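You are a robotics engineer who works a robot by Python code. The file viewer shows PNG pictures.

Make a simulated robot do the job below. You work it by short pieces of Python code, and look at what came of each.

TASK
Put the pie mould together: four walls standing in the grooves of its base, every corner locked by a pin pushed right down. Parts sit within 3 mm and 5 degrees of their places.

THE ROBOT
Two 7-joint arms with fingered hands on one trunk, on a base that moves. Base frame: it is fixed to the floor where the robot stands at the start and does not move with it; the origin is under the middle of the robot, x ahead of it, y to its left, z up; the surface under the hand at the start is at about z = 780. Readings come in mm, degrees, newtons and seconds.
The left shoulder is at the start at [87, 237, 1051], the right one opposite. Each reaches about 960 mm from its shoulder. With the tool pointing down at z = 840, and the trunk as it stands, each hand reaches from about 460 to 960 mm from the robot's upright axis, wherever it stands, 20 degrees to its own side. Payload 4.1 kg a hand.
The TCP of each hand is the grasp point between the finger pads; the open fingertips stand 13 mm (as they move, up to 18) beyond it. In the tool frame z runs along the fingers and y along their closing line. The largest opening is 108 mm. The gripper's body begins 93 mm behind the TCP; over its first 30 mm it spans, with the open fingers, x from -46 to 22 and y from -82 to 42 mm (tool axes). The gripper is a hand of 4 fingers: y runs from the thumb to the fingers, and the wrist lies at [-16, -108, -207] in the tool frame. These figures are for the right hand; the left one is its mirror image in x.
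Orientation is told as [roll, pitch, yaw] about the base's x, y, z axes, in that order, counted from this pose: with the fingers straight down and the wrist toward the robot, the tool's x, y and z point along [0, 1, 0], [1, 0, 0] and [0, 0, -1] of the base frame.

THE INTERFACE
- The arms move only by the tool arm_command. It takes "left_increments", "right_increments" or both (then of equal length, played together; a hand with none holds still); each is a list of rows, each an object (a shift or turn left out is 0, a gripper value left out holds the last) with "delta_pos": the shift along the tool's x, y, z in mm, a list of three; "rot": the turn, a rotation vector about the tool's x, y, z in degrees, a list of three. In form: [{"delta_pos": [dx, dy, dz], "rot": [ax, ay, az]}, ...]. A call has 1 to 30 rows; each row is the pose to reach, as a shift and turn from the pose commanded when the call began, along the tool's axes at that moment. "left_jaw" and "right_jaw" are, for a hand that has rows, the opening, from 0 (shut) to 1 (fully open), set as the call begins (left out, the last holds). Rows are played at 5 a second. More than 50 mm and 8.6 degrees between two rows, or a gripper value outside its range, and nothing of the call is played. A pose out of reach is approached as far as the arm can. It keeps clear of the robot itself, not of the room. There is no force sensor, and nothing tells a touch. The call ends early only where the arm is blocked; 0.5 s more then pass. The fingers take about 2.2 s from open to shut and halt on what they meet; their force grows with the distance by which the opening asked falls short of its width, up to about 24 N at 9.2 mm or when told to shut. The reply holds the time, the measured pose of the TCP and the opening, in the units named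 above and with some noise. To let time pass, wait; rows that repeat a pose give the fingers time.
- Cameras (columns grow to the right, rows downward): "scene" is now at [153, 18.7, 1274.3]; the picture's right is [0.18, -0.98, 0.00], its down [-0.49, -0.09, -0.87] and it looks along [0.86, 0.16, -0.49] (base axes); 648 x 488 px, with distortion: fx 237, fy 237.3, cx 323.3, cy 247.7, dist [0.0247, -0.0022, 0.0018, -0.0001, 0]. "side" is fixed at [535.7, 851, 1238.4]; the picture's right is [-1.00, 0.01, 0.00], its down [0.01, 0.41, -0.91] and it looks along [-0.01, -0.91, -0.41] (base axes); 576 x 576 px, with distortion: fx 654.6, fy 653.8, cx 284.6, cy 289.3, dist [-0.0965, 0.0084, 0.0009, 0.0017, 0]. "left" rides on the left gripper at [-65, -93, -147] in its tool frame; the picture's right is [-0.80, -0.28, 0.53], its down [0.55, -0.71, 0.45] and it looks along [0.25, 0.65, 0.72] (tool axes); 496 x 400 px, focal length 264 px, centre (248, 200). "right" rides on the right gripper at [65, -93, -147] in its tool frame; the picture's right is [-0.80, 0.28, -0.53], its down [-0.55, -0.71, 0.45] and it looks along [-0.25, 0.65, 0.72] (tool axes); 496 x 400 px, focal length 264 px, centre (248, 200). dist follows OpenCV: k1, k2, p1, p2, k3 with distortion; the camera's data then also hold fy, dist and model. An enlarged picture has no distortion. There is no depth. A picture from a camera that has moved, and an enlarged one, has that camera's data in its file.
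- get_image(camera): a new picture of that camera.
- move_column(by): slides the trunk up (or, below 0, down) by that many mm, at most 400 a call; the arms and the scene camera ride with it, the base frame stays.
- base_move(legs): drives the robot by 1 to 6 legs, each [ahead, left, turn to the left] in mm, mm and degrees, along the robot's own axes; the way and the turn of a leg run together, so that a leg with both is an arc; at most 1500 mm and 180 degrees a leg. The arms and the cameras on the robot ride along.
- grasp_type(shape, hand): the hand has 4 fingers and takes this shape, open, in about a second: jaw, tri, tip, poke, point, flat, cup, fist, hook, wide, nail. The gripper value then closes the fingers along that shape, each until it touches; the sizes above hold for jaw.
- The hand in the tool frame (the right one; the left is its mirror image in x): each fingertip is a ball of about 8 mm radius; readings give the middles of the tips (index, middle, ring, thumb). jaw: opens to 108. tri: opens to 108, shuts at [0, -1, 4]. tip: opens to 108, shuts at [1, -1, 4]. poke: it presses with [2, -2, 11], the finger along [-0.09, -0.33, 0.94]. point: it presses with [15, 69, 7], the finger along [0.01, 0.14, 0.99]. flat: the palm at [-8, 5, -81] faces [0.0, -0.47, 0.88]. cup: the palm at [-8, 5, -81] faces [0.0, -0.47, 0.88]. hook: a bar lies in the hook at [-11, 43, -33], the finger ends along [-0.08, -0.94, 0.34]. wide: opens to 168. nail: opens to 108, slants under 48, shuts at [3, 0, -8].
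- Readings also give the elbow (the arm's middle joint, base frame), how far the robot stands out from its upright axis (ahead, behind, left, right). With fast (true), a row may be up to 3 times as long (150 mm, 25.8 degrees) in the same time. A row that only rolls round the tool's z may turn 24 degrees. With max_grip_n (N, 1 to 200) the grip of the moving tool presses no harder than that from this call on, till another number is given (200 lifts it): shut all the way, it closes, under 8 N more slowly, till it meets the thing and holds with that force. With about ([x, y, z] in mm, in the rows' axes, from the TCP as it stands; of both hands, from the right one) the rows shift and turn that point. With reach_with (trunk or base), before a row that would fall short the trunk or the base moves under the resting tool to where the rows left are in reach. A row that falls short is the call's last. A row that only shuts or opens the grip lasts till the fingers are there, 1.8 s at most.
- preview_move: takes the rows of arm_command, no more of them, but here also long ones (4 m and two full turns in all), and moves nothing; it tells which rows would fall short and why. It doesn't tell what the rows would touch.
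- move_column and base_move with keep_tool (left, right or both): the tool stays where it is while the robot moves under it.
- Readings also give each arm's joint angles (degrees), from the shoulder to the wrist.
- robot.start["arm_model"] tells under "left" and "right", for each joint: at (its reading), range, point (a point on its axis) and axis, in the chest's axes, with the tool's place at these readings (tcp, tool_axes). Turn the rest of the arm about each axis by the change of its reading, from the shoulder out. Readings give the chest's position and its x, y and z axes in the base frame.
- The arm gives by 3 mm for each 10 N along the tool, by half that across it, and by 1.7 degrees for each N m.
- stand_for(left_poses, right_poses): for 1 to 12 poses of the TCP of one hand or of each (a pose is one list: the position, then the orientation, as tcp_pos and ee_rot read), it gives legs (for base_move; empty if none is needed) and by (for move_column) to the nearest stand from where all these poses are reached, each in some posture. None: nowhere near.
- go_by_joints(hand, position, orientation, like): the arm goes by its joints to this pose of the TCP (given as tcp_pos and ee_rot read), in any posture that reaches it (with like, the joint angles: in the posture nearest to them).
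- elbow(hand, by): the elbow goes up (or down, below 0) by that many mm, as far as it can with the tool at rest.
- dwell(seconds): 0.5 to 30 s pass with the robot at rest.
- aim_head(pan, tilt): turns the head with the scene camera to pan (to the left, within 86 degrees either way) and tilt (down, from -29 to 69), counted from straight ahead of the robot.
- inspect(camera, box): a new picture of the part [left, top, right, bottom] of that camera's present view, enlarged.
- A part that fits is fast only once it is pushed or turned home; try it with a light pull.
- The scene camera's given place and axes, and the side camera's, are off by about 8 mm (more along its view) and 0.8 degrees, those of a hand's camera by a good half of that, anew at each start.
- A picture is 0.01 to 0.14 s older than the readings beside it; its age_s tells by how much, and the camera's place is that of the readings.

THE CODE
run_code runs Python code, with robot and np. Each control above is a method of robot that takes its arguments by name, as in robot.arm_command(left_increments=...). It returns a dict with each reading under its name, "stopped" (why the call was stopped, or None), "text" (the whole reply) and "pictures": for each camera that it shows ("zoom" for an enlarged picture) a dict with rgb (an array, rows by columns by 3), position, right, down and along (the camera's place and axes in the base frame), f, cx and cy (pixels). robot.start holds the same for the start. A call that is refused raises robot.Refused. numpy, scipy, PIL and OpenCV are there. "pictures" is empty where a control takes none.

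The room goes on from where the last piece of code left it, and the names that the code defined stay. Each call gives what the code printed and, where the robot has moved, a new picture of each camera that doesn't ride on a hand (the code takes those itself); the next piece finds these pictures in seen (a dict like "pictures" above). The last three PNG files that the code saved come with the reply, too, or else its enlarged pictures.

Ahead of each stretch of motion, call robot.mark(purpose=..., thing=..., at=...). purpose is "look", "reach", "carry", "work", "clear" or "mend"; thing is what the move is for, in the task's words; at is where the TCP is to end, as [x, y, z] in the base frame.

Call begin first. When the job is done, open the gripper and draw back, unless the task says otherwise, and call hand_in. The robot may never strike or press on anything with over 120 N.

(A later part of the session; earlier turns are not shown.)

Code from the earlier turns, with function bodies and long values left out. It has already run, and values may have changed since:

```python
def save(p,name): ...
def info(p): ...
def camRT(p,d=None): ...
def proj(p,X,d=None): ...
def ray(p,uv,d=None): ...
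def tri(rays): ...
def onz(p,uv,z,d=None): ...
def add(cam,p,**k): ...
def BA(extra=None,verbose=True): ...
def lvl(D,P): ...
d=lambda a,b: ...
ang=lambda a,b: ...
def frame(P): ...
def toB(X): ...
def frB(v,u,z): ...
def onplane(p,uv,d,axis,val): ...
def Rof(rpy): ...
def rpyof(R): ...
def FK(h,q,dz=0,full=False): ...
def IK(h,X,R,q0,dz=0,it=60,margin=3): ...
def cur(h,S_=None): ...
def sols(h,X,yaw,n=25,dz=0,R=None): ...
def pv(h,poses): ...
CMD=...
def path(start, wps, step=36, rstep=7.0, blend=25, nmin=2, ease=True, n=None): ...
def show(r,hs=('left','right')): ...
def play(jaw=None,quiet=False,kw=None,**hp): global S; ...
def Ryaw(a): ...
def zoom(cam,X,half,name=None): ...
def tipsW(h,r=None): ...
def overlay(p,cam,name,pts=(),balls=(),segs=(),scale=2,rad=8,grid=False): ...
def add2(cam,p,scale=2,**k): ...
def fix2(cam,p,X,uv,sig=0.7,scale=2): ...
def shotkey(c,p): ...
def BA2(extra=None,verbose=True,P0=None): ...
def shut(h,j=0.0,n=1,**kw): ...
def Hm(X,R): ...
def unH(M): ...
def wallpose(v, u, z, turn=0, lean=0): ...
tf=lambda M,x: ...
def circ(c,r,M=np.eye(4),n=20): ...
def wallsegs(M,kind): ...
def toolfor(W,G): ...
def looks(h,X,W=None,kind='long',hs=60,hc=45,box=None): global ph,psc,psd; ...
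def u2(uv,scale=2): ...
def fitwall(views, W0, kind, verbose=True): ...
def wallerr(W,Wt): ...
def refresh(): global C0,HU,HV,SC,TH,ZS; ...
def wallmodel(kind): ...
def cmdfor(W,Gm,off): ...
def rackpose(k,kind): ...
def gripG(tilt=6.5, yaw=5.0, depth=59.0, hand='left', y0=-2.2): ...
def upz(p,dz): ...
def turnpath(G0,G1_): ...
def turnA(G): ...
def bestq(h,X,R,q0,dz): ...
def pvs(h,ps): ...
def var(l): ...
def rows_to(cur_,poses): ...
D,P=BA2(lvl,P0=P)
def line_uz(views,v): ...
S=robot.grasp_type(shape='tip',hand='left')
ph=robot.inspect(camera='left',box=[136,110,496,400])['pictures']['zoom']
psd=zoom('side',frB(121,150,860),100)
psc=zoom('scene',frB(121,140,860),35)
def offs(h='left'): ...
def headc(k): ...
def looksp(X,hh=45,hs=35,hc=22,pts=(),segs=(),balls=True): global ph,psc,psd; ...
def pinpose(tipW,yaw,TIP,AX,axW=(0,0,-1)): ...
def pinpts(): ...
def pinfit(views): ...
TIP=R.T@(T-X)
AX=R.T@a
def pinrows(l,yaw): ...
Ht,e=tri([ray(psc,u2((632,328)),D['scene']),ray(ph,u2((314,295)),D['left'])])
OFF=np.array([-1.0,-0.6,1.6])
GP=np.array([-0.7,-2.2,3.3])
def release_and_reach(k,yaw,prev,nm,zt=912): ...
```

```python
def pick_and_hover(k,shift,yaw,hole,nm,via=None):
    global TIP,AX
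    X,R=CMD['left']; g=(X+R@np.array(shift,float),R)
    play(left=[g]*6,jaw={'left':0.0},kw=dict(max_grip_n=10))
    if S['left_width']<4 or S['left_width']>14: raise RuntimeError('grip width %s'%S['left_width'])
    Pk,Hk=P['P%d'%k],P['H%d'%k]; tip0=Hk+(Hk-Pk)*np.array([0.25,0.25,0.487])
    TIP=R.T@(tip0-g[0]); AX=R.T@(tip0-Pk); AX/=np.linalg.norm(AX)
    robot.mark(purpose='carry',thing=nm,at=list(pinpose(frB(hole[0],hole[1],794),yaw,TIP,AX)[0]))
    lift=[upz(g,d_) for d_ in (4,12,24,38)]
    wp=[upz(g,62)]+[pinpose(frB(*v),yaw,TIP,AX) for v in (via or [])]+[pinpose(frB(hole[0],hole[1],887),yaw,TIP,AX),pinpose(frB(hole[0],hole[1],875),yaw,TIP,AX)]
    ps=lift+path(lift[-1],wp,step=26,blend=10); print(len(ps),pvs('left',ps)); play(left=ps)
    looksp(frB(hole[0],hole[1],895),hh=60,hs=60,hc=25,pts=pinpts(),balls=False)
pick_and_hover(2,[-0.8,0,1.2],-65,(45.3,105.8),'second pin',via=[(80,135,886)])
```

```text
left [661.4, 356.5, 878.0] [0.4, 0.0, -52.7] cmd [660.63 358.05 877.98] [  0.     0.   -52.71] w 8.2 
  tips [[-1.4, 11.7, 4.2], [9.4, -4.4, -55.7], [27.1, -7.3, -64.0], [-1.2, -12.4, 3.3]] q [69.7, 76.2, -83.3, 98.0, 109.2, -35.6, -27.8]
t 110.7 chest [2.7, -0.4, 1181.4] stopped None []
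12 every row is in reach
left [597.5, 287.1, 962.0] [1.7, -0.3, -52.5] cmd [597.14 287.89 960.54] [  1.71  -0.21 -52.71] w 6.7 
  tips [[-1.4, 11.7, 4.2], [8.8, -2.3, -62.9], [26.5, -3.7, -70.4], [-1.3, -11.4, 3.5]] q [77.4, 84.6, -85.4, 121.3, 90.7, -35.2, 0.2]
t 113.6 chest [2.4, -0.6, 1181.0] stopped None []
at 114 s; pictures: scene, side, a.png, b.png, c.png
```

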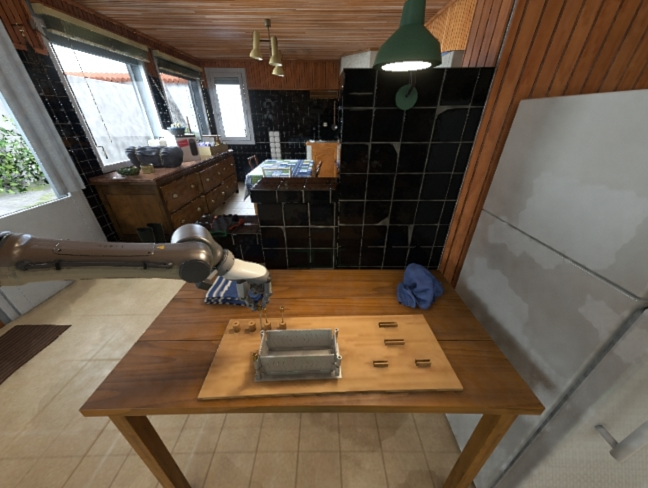

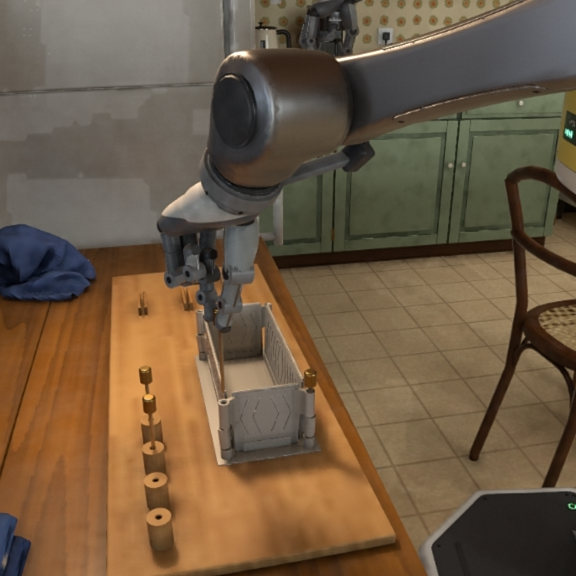

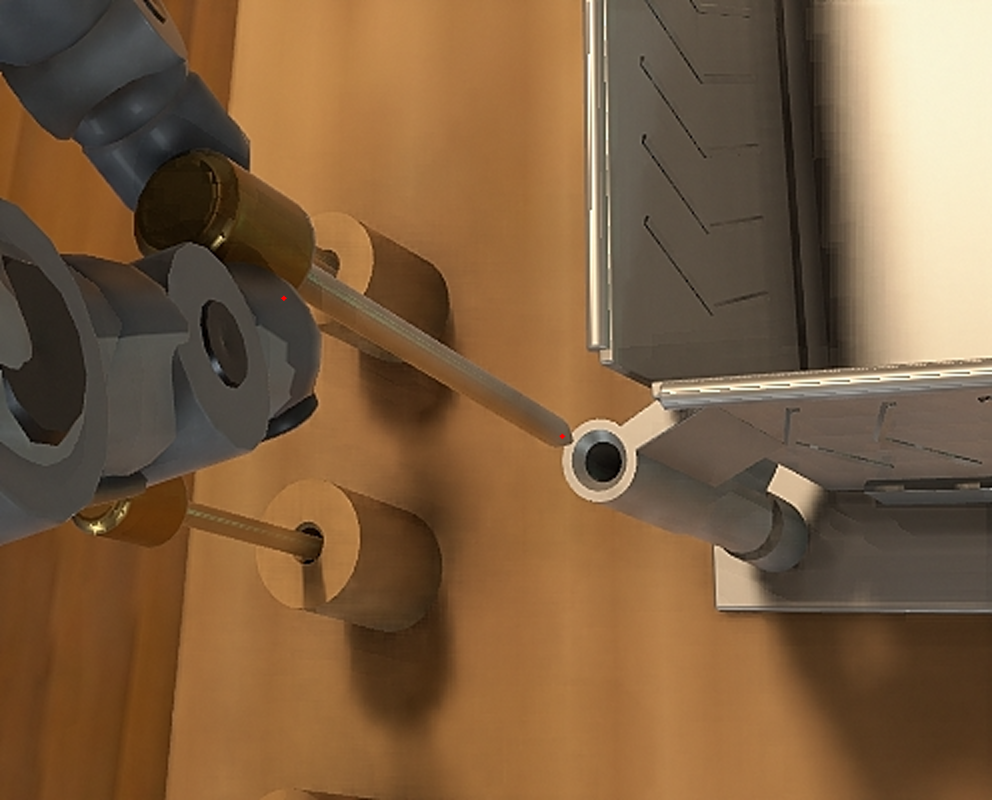

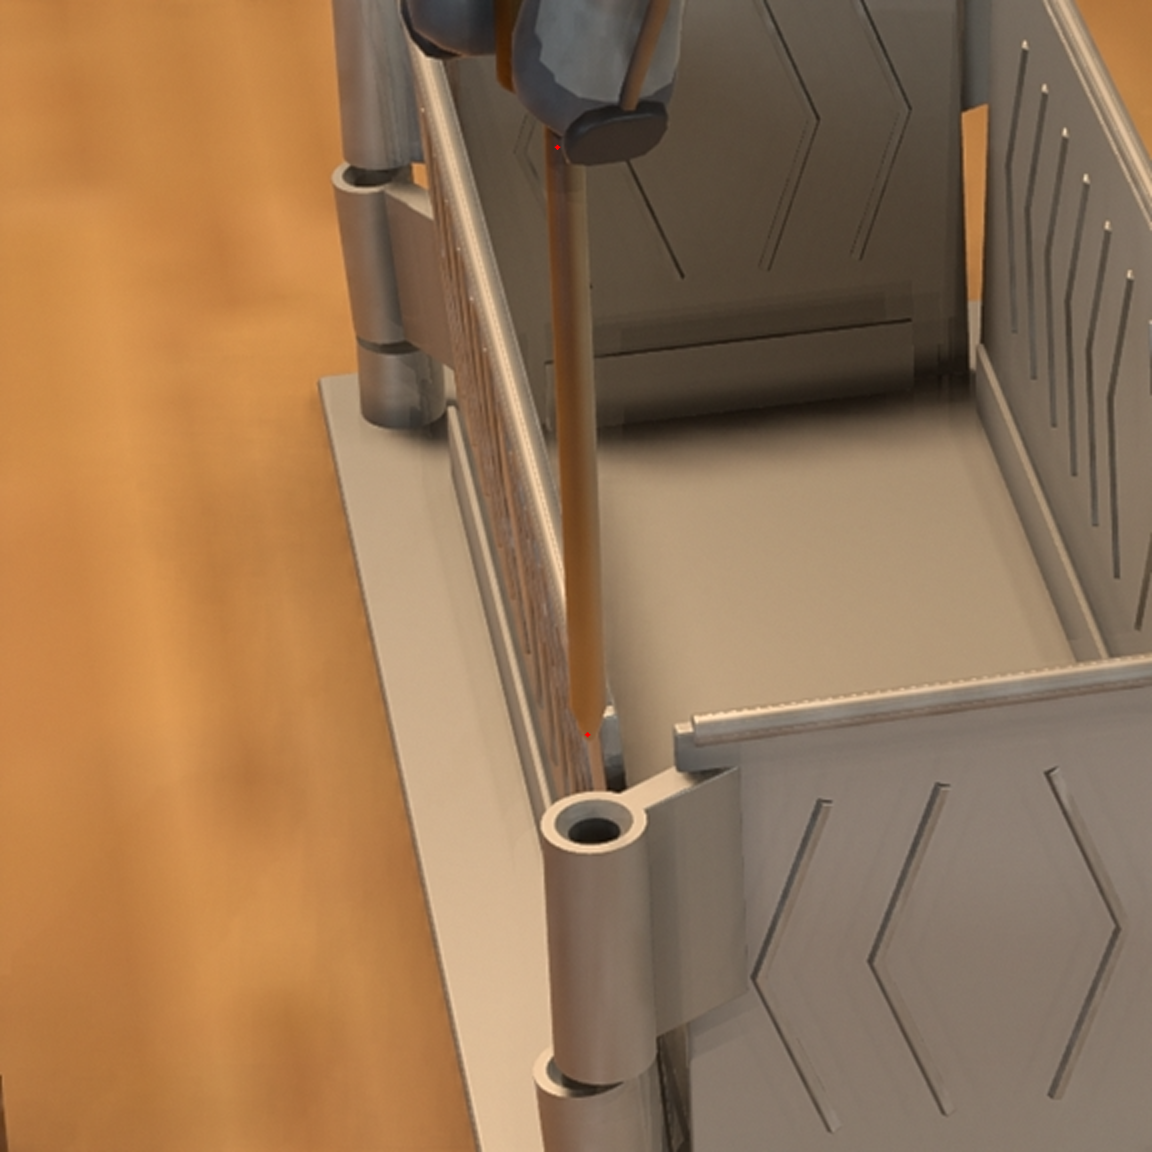

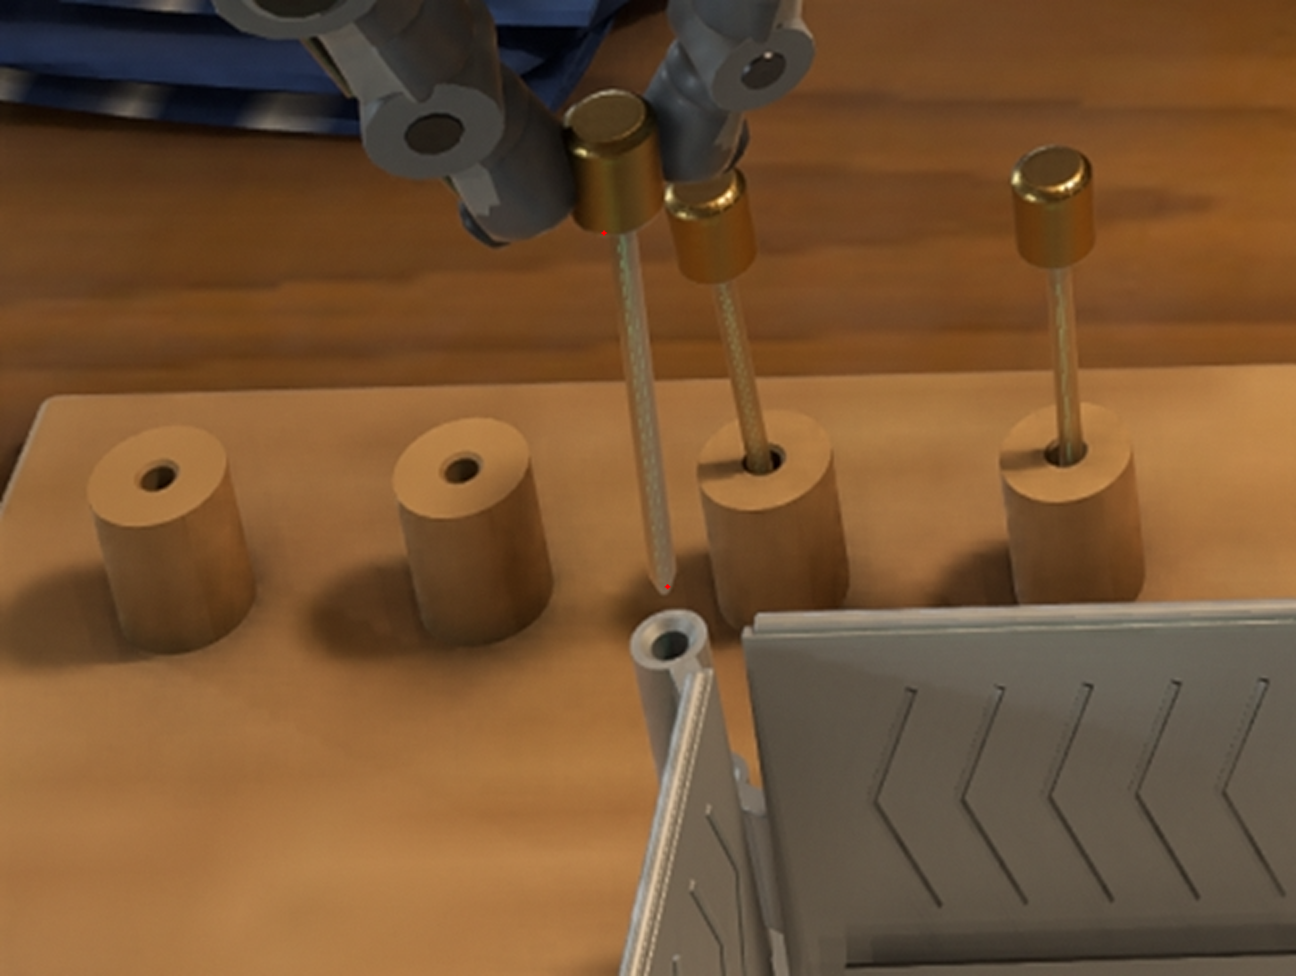

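```python
K,T,a=pinfit([('side',psd,(589,740),(568,200),(594,822)),('scene',psc,(666,594),(625,240),(670,640)),('left',ph,(572,442),(320,287),(599,460))])
X,R=CMD['left']; TIP=R.T@(T-X); AX=R.T@a; print(TIP,AX)
print('long knuckle left edge',toB(onz(psd,u2((534,1072)),831.9,D['side'])))
```

```text
hole [ 44.91 106.7  864.3 ] [0.31 0.08 0.29] tip [ 44.76 106.09 874.03] [0.52 0.1  0.56] axis(v,u) deg [0.78 2.62] res [ 0.12  0.15 -0.16]
[-3.95 -3.12 86.42] [ 0.   -0.04  1.  ]
long knuckle left edge [ 52.75 104.21 831.9 ]
at 114 s; pictures: none, as the robot has not moved
```

```python
def insert(K,sv,su,yaw,nm,dv=0.6):
    k=toB(K); v0,u0=sv*HV,su*HU; du=k[1]-u0; vs=k[0]+sv*dv
    l=[(k[0],k[1]+0.1*du,871.5),(k[0],k[1]+0.05*du,868),(k[0],k[1],864),(k[0],k[1],859),(k[0],u0+0.8*du,851),((k[0]+vs)/2,u0+0.35*du,843),(vs,u0,837),(vs,u0,832),(vs,u0,827),((vs+v0)/2,u0,821)]
    lag0=offs()[2]; play(left=pinrows(l,yaw)); print('lag',lag0,offs())
    if offs()[2]<3.2:
        robot.mark(purpose='work',thing=nm,at=list(pinrows([(v0,u0,794)],yaw)[0][0]))
        play(left=pinrows([(v0,u0,z) for z in (815,809,804,799,795,792,790.5)],yaw)); print('lag',offs())
    looksp(frB(v0,u0,855),hh=60,hs=65,hc=25,pts=[frB(v0,u0,887.1)],balls=False)
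insert(K,1,1,-65,'second pin',dv=0.9)
```

```text
left [597.8, 290.7, 909.5] [0.0, -2.5, -52.5] cmd [598.35 291.2  907.47] [ -0.11  -2.25 -52.71] w 7.2 
  tips [[-1.4, 11.7, 4.2], [8.8, -2.3, -62.9], [26.5, -3.7, -70.4], [-1.3, -11.4, 3.5]] q [73.4, 82.5, -89.0, 118.8, 89.2, -27.8, -2.1]
t 116.1 chest [3.6, 0.1, 1179.5] stopped None []
lag 1.4629226168308378 [-0.55 -0.5   2.03]
left [597.5, 290.4, 882.0] [0.2, -2.7, -52.7] cmd [598.   291.12 876.97] [ -0.11  -2.25 -52.71] w 7.3 
  tips [[-1.4, 11.7, 4.2], [8.8, -2.3, -62.9], [26.5, -3.7, -70.4], [-1.3, -11.4, 3.5]] q [70.3, 80.8, -89.7, 117.5, 84.8, -25.2, -0.7]
t 118.0 chest [2.9, -0.9, 1180.9] stopped None []
lag [-0.5  -0.72  5.03]
at 118 s; pictures: scene, side, a.png, b.png, c.png
```

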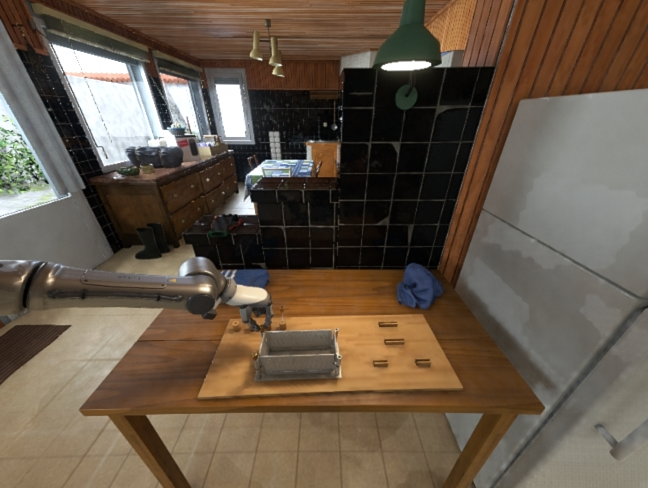

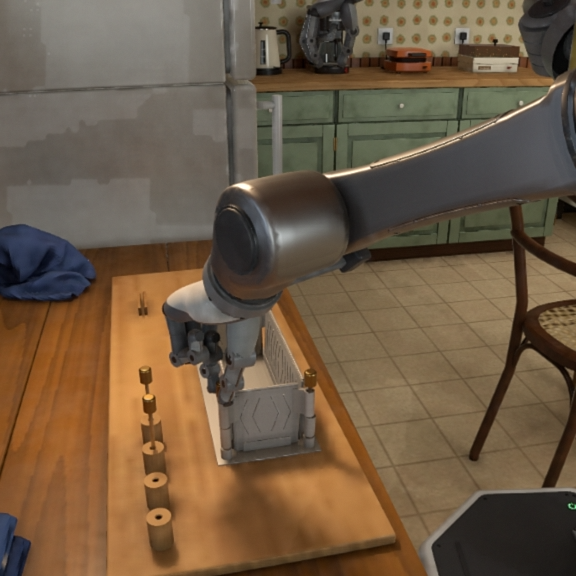

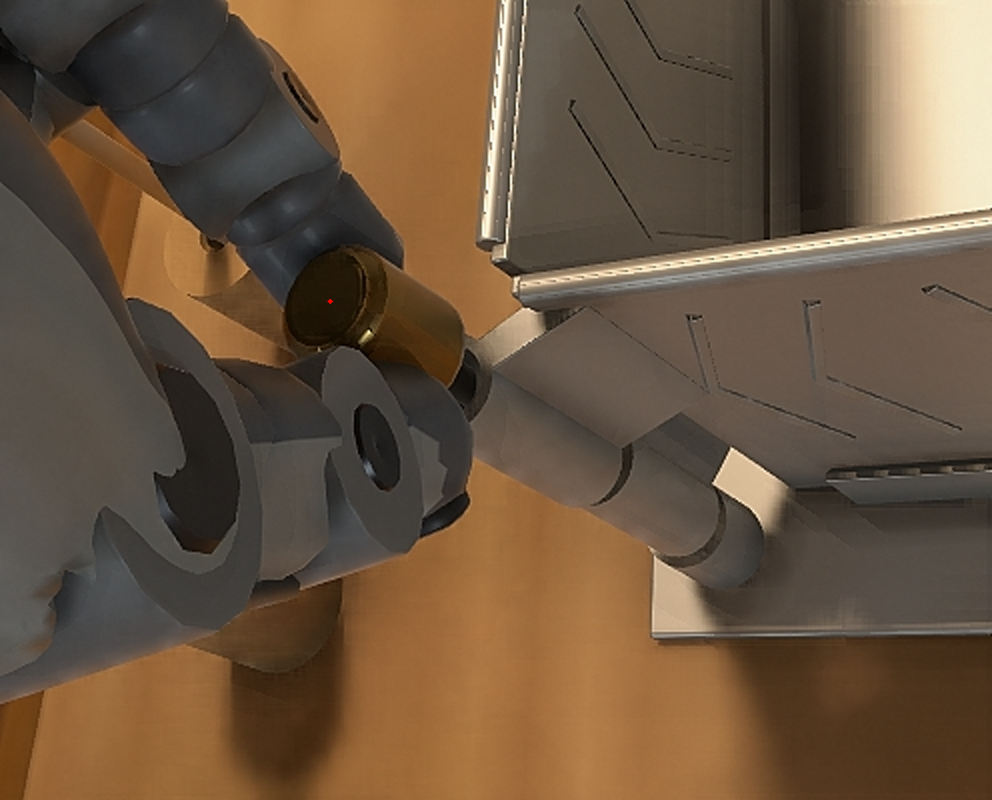

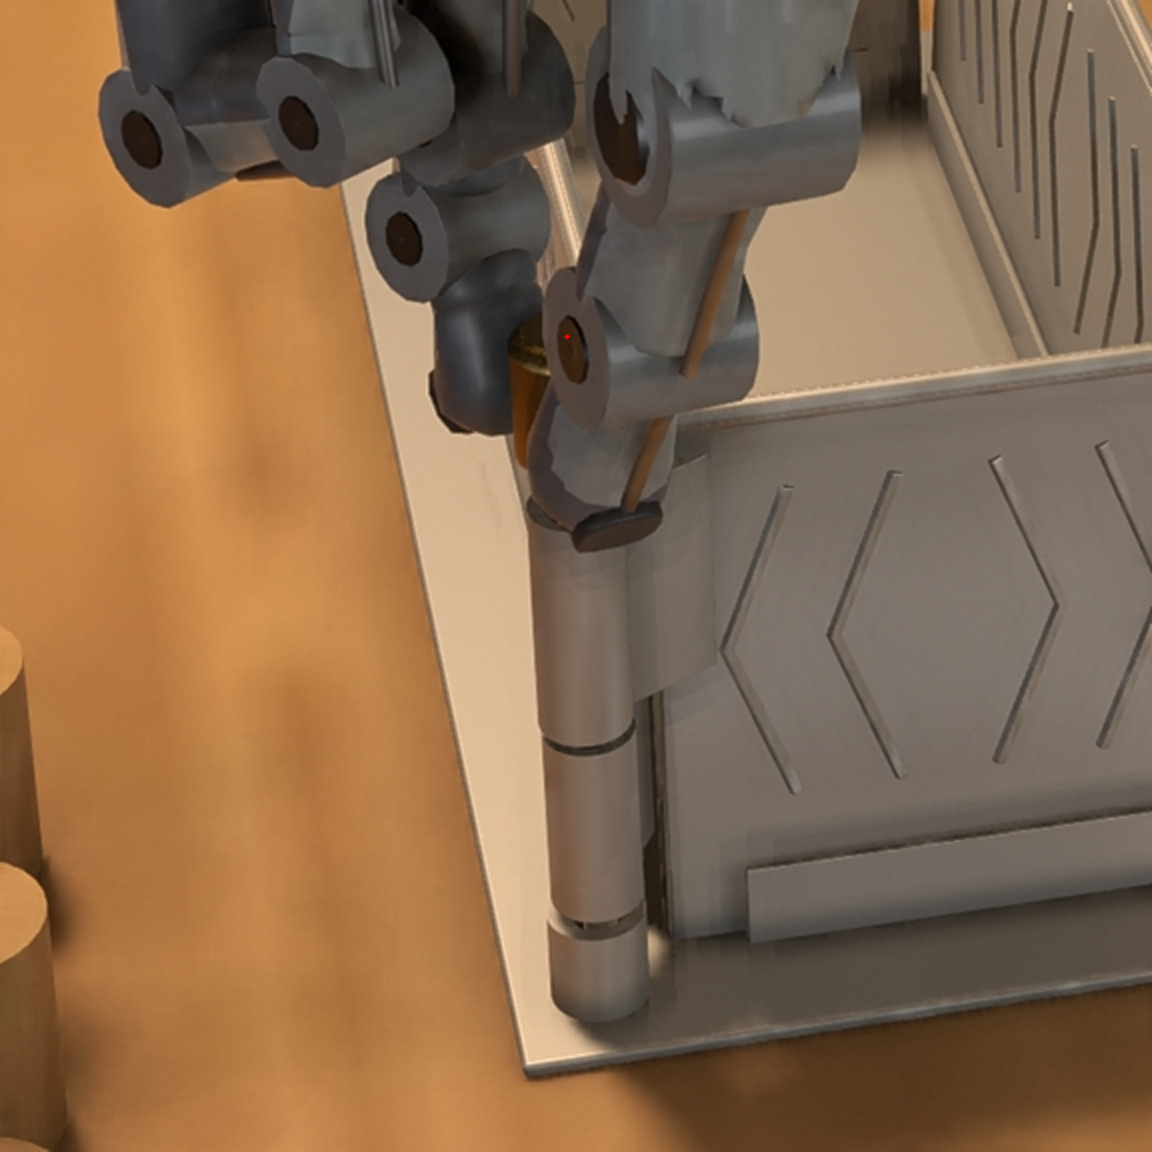

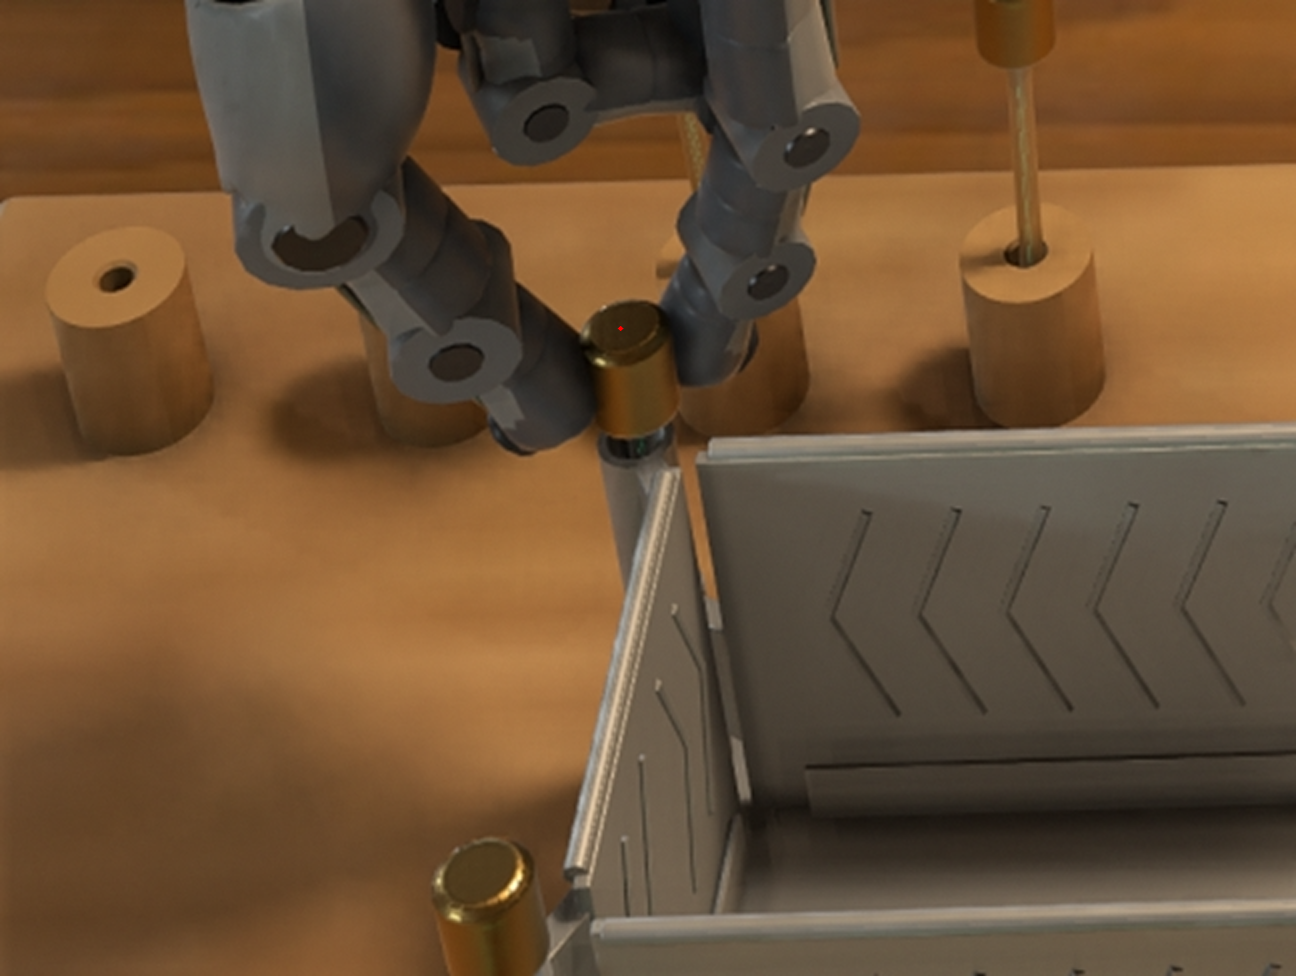

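```python
OFF=np.array([-0.4,-0.5,2.0])
release_and_reach(3,-65,'second pin','third pin',zt=914)
```

```text
left [597.7, 291.3, 879.5] [0.1, -2.4, -52.5] cmd [598.   291.12 879.47] [ -0.11  -2.25 -52.71] w 23.7 
  tips [[-0.2, 19.7, 3.6], [9.2, -5.2, -59.4], [27.0, -6.8, -65.6], [1.7, -20.3, 3.3]] q [70.3, 80.9, -89.7, 117.5, 85.1, -25.3, -0.9]
t 119.1 chest [3.8, -0.4, 1179.7] stopped None []
8 every row is in reach
left [665.8, 308.5, 879.2] [-0.1, 0.0, -52.5] cmd [667.61 310.06 878.86] [  0.     0.   -52.71] w 28.2 
  tips [[0.2, 21.5, 5.1], [9.1, -4.5, -52.4], [26.9, -7.7, -59.7], [0.8, -21.8, 3.8]] q [72.1, 72.8, -85.6, 100.9, 101.7, -33.4, -17.3]
t 121.2 chest [4.1, 0.4, 1181.4] stopped None []
head in tool [ 1.07 -2.18  1.63]
at 121 s; pictures: scene, side, a.png, b.png, c.png
```

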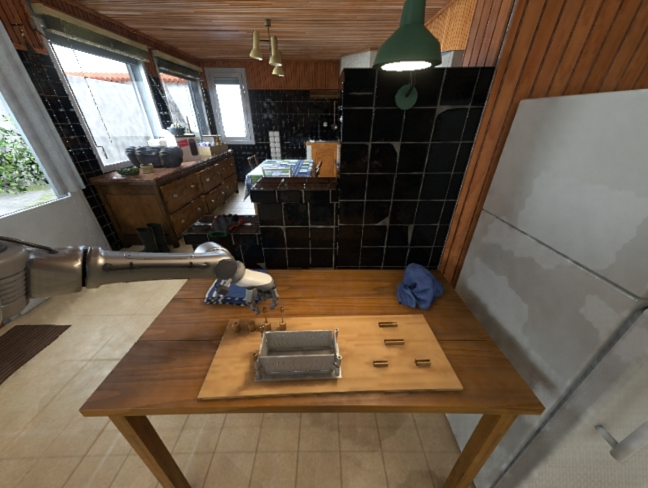

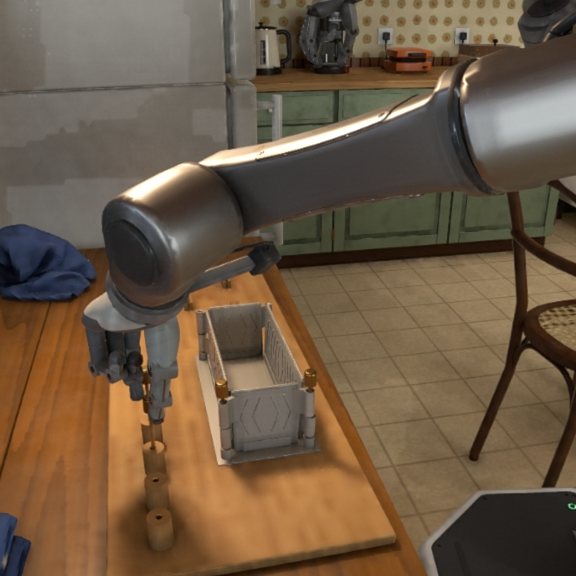

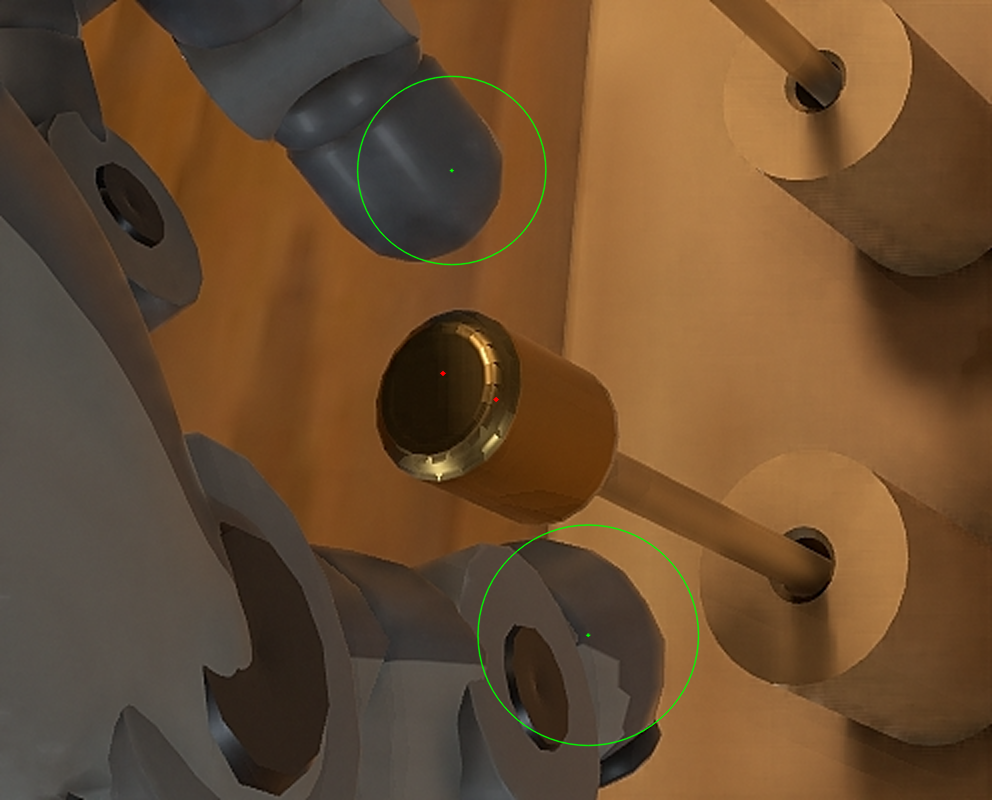

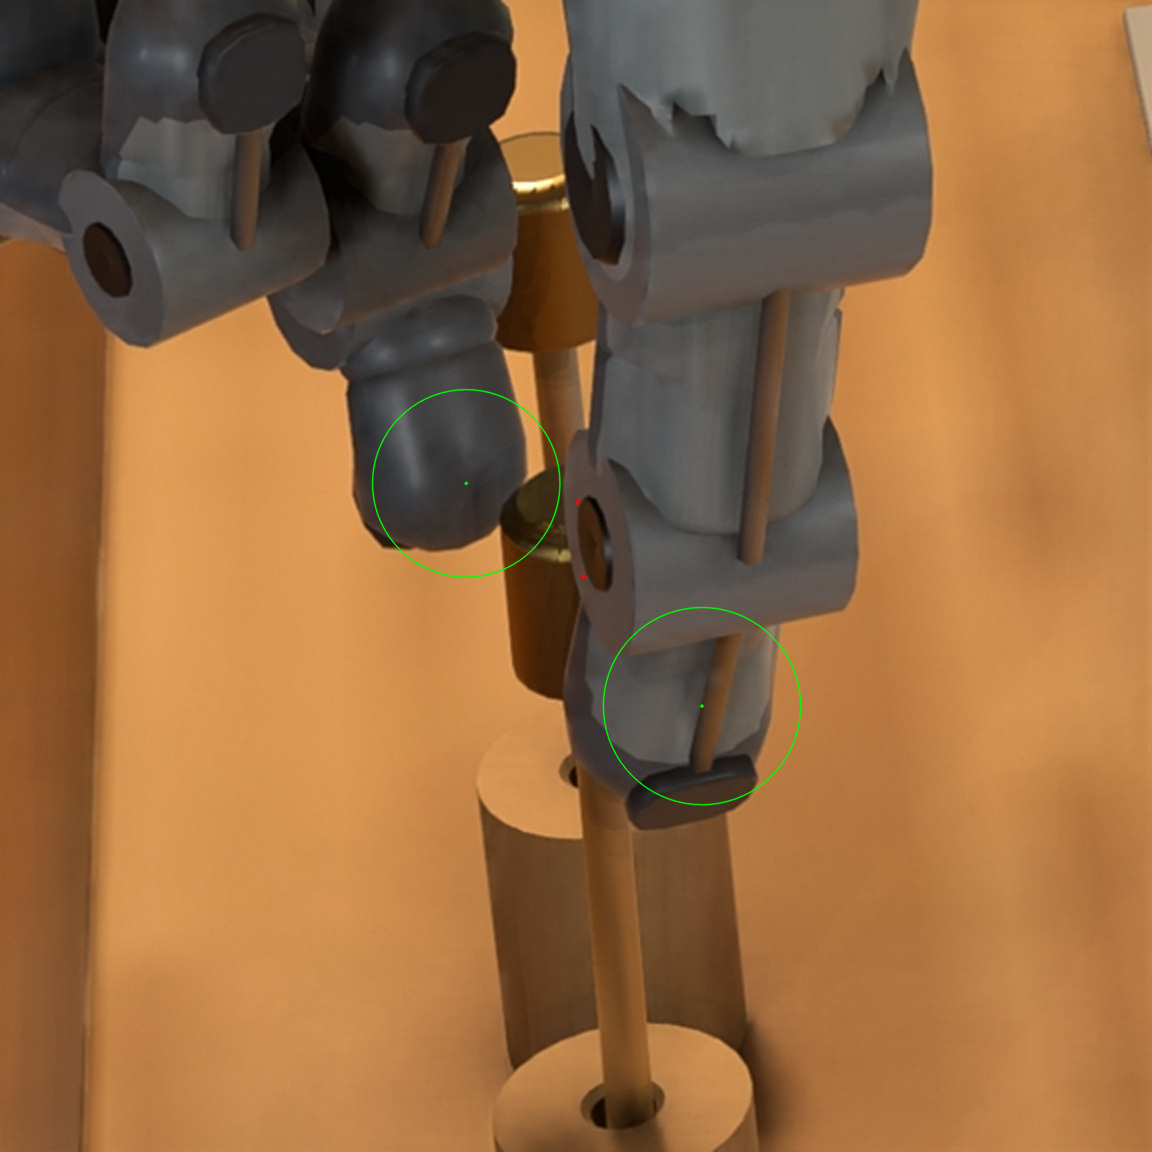

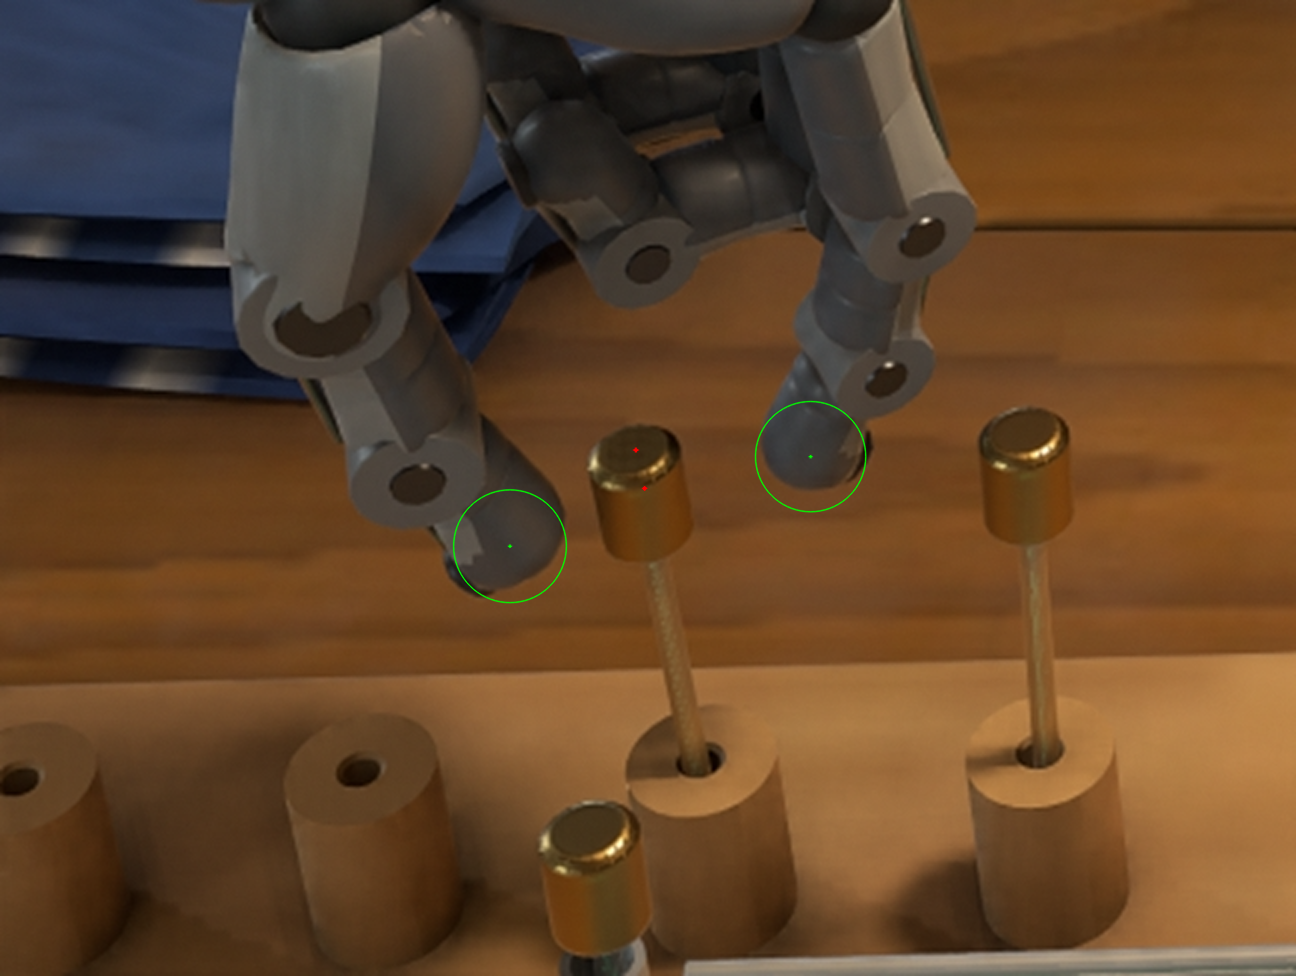

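```python
pick_and_hover(3,[0,-0.7,0],-65,(-45.0,-109.3),'third pin',via=[(75,70,893),(-30,-90,890)])
```

```text
left [666.7, 308.6, 880.5] [-0.1, -0.1, -52.5] cmd [667.19 310.61 878.86] [  0.     0.   -52.71] w 6.7 
  tips [[-1.5, 10.2, 5.0], [8.8, -2.8, -61.7], [26.0, -6.2, -70.2], [0.4, -14.6, 2.7]] q [72.1, 72.9, -85.6, 100.9, 101.7, -33.3, -17.3]
t 123.5 chest [4.2, 0.4, 1181.4] stopped None []
19 every row is in reach
left [553.6, 57.9, 961.9] [-0.4, 2.3, -53.0] cmd [554.44  59.4  961.27] [ -0.41   2.25 -52.72] w 7.0 
  tips [[-1.0, 9.5, 5.4], [9.5, -2.8, -64.5], [26.3, -3.7, -71.2], [0.4, -14.6, 2.7]] q [83.7, 60.0, -87.0, 129.4, 61.6, -47.3, 46.0]
t 128.6 chest [2.8, -1.6, 1177.9] stopped None []
at 129 s; pictures: scene, side, a.png, b.png, c.png
```

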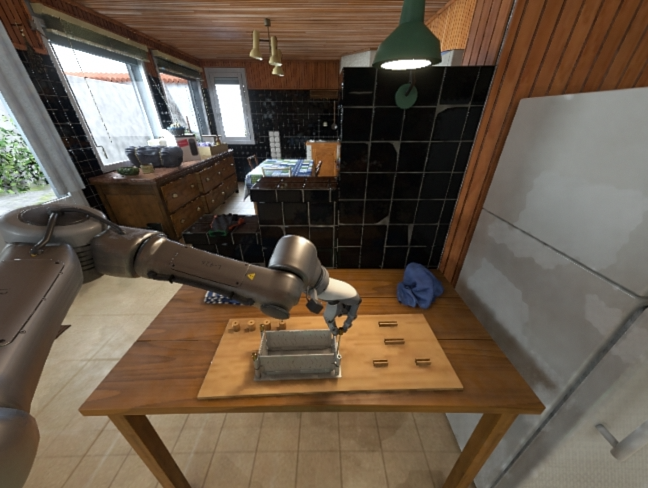

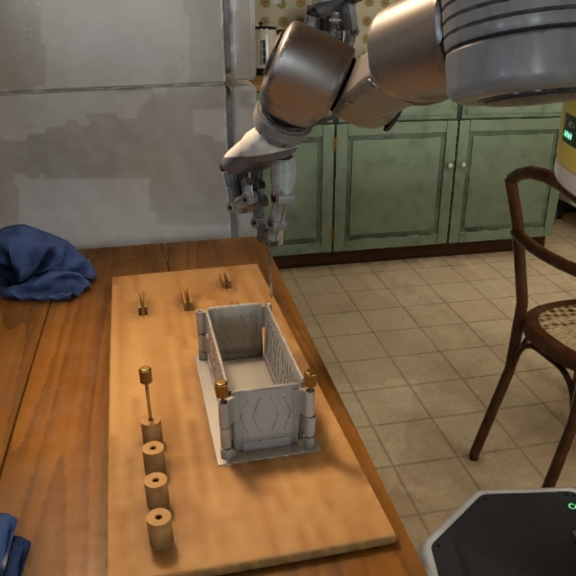

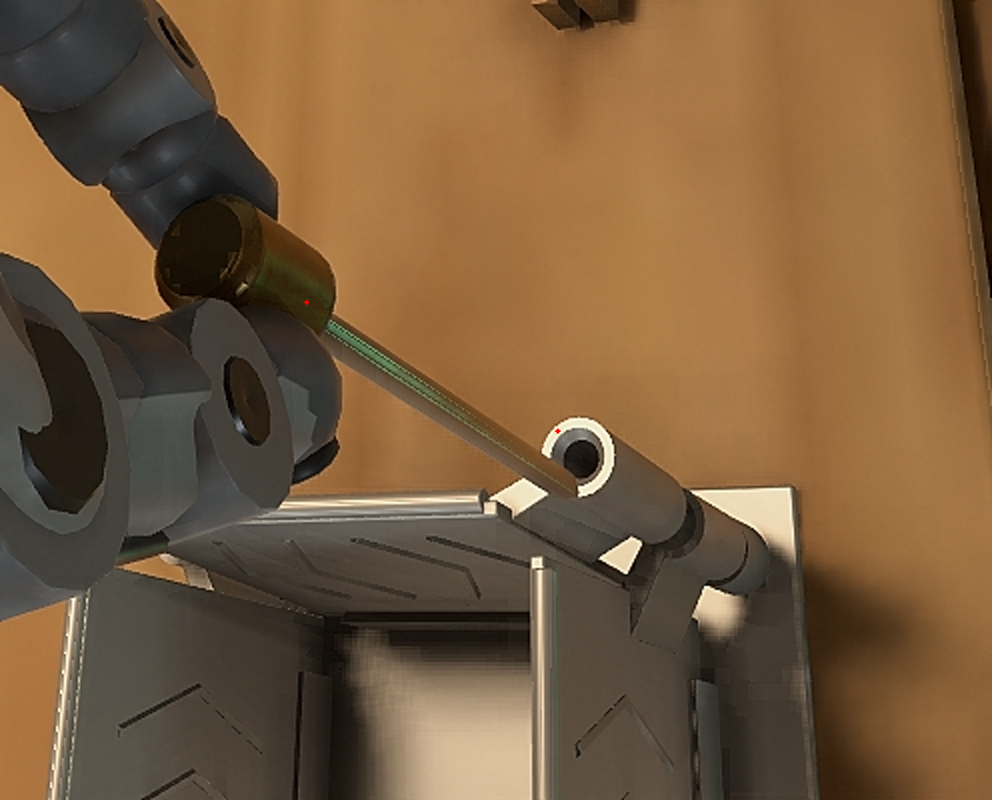

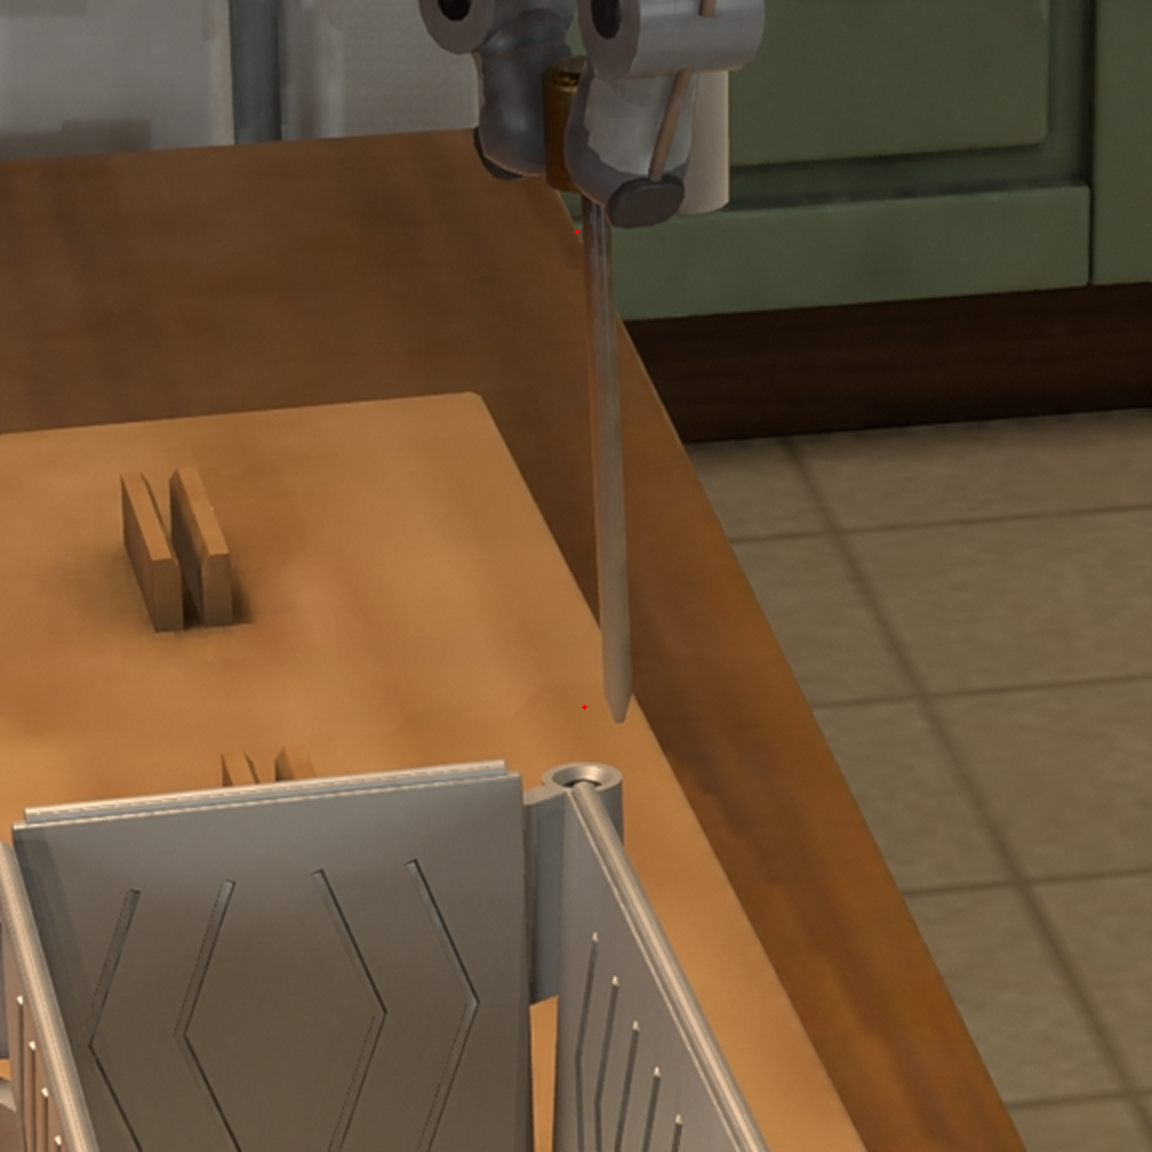

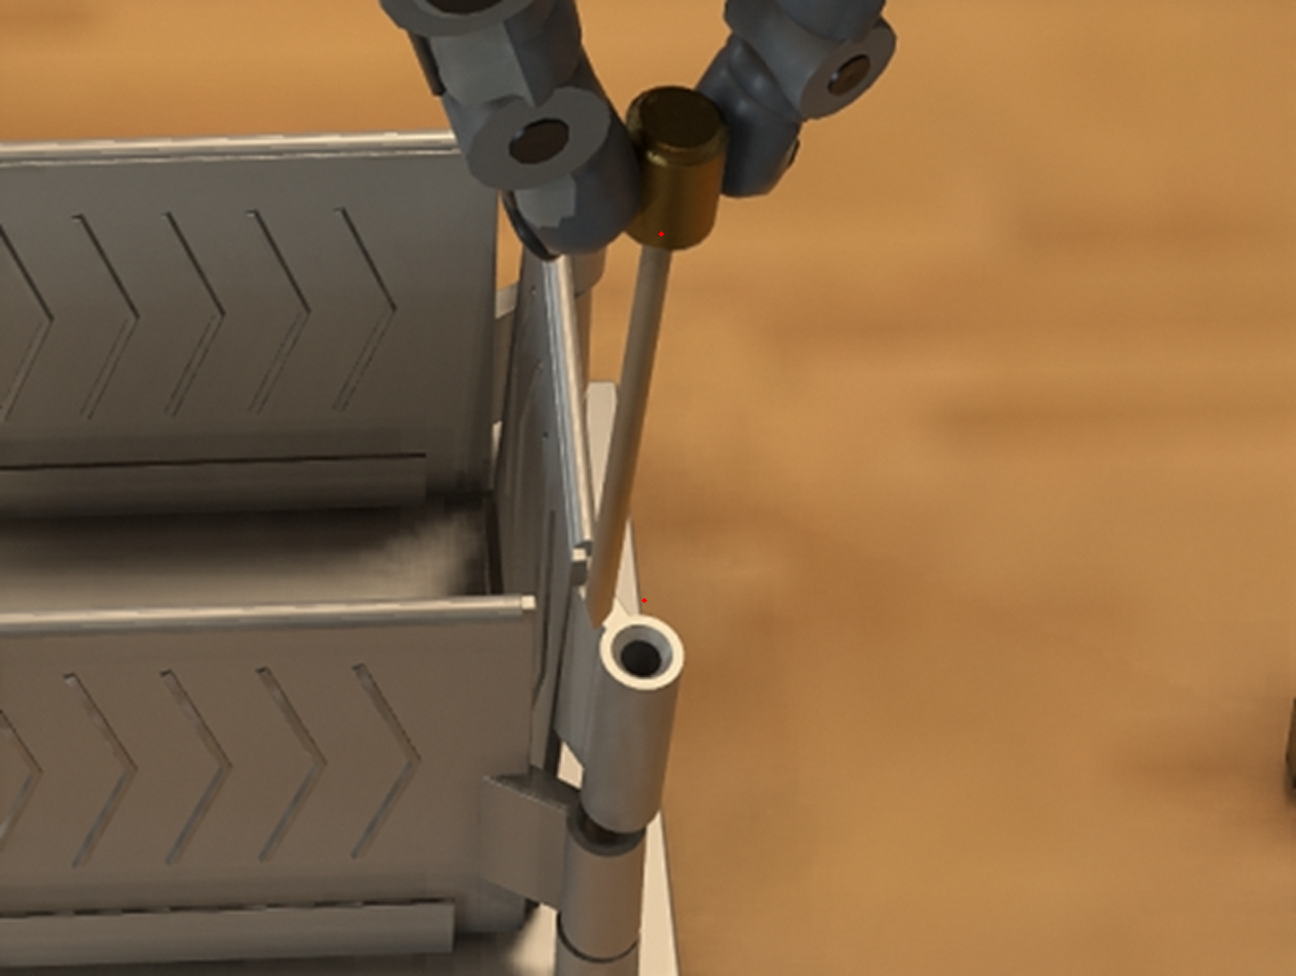

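```python
K,T,a=pinfit([('side',psd,(619,722),(597,230),(582,779)),('scene',psc,(598,628),(655,260),(642,652)),('left',ph,(577,496),(335,337),(578,456))])
X,R=CMD['left']; TIP=R.T@(T-X); AX=R.T@a; print(TIP,AX)
k=toB(K)
r=play(left=path(CMD['left'],pinrows([(k[0],k[1],875),(k[0],k[1],871.5)],-65),n=4,blend=2))
looksp(frB(k[0],k[1],890),hh=60,hs=60,hc=25,pts=pinpts(),balls=False)
```

```text
hole [ -44.22 -108.69  864.12] [0.24 0.87 0.98] tip [ -48.4  -101.73  875.31] [0.38 1.32 1.42] axis(v,u) deg [-0.68  4.64] res [-0.05 -0.14  0.15]
[-0.61 -6.37 86.29] [ 0.03 -0.04  1.  ]
left [556.7, 58.1, 959.6] [-1.8, -2.1, -52.5] cmd [557.53  60.1  957.91] [ -1.76  -2.25 -52.68] w 8.1 
  tips [[-1.8, 9.2, 4.0], [9.5, -2.8, -64.5], [26.3, -3.7, -71.2], [0.4, -14.6, 2.7]] q [79.8, 61.6, -85.6, 129.8, 56.6, -43.5, 47.4]
t 129.9 chest [2.8, -1.7, 1177.9] stopped None []
at 130 s; pictures: scene, side, a.png, b.png, c.png
```

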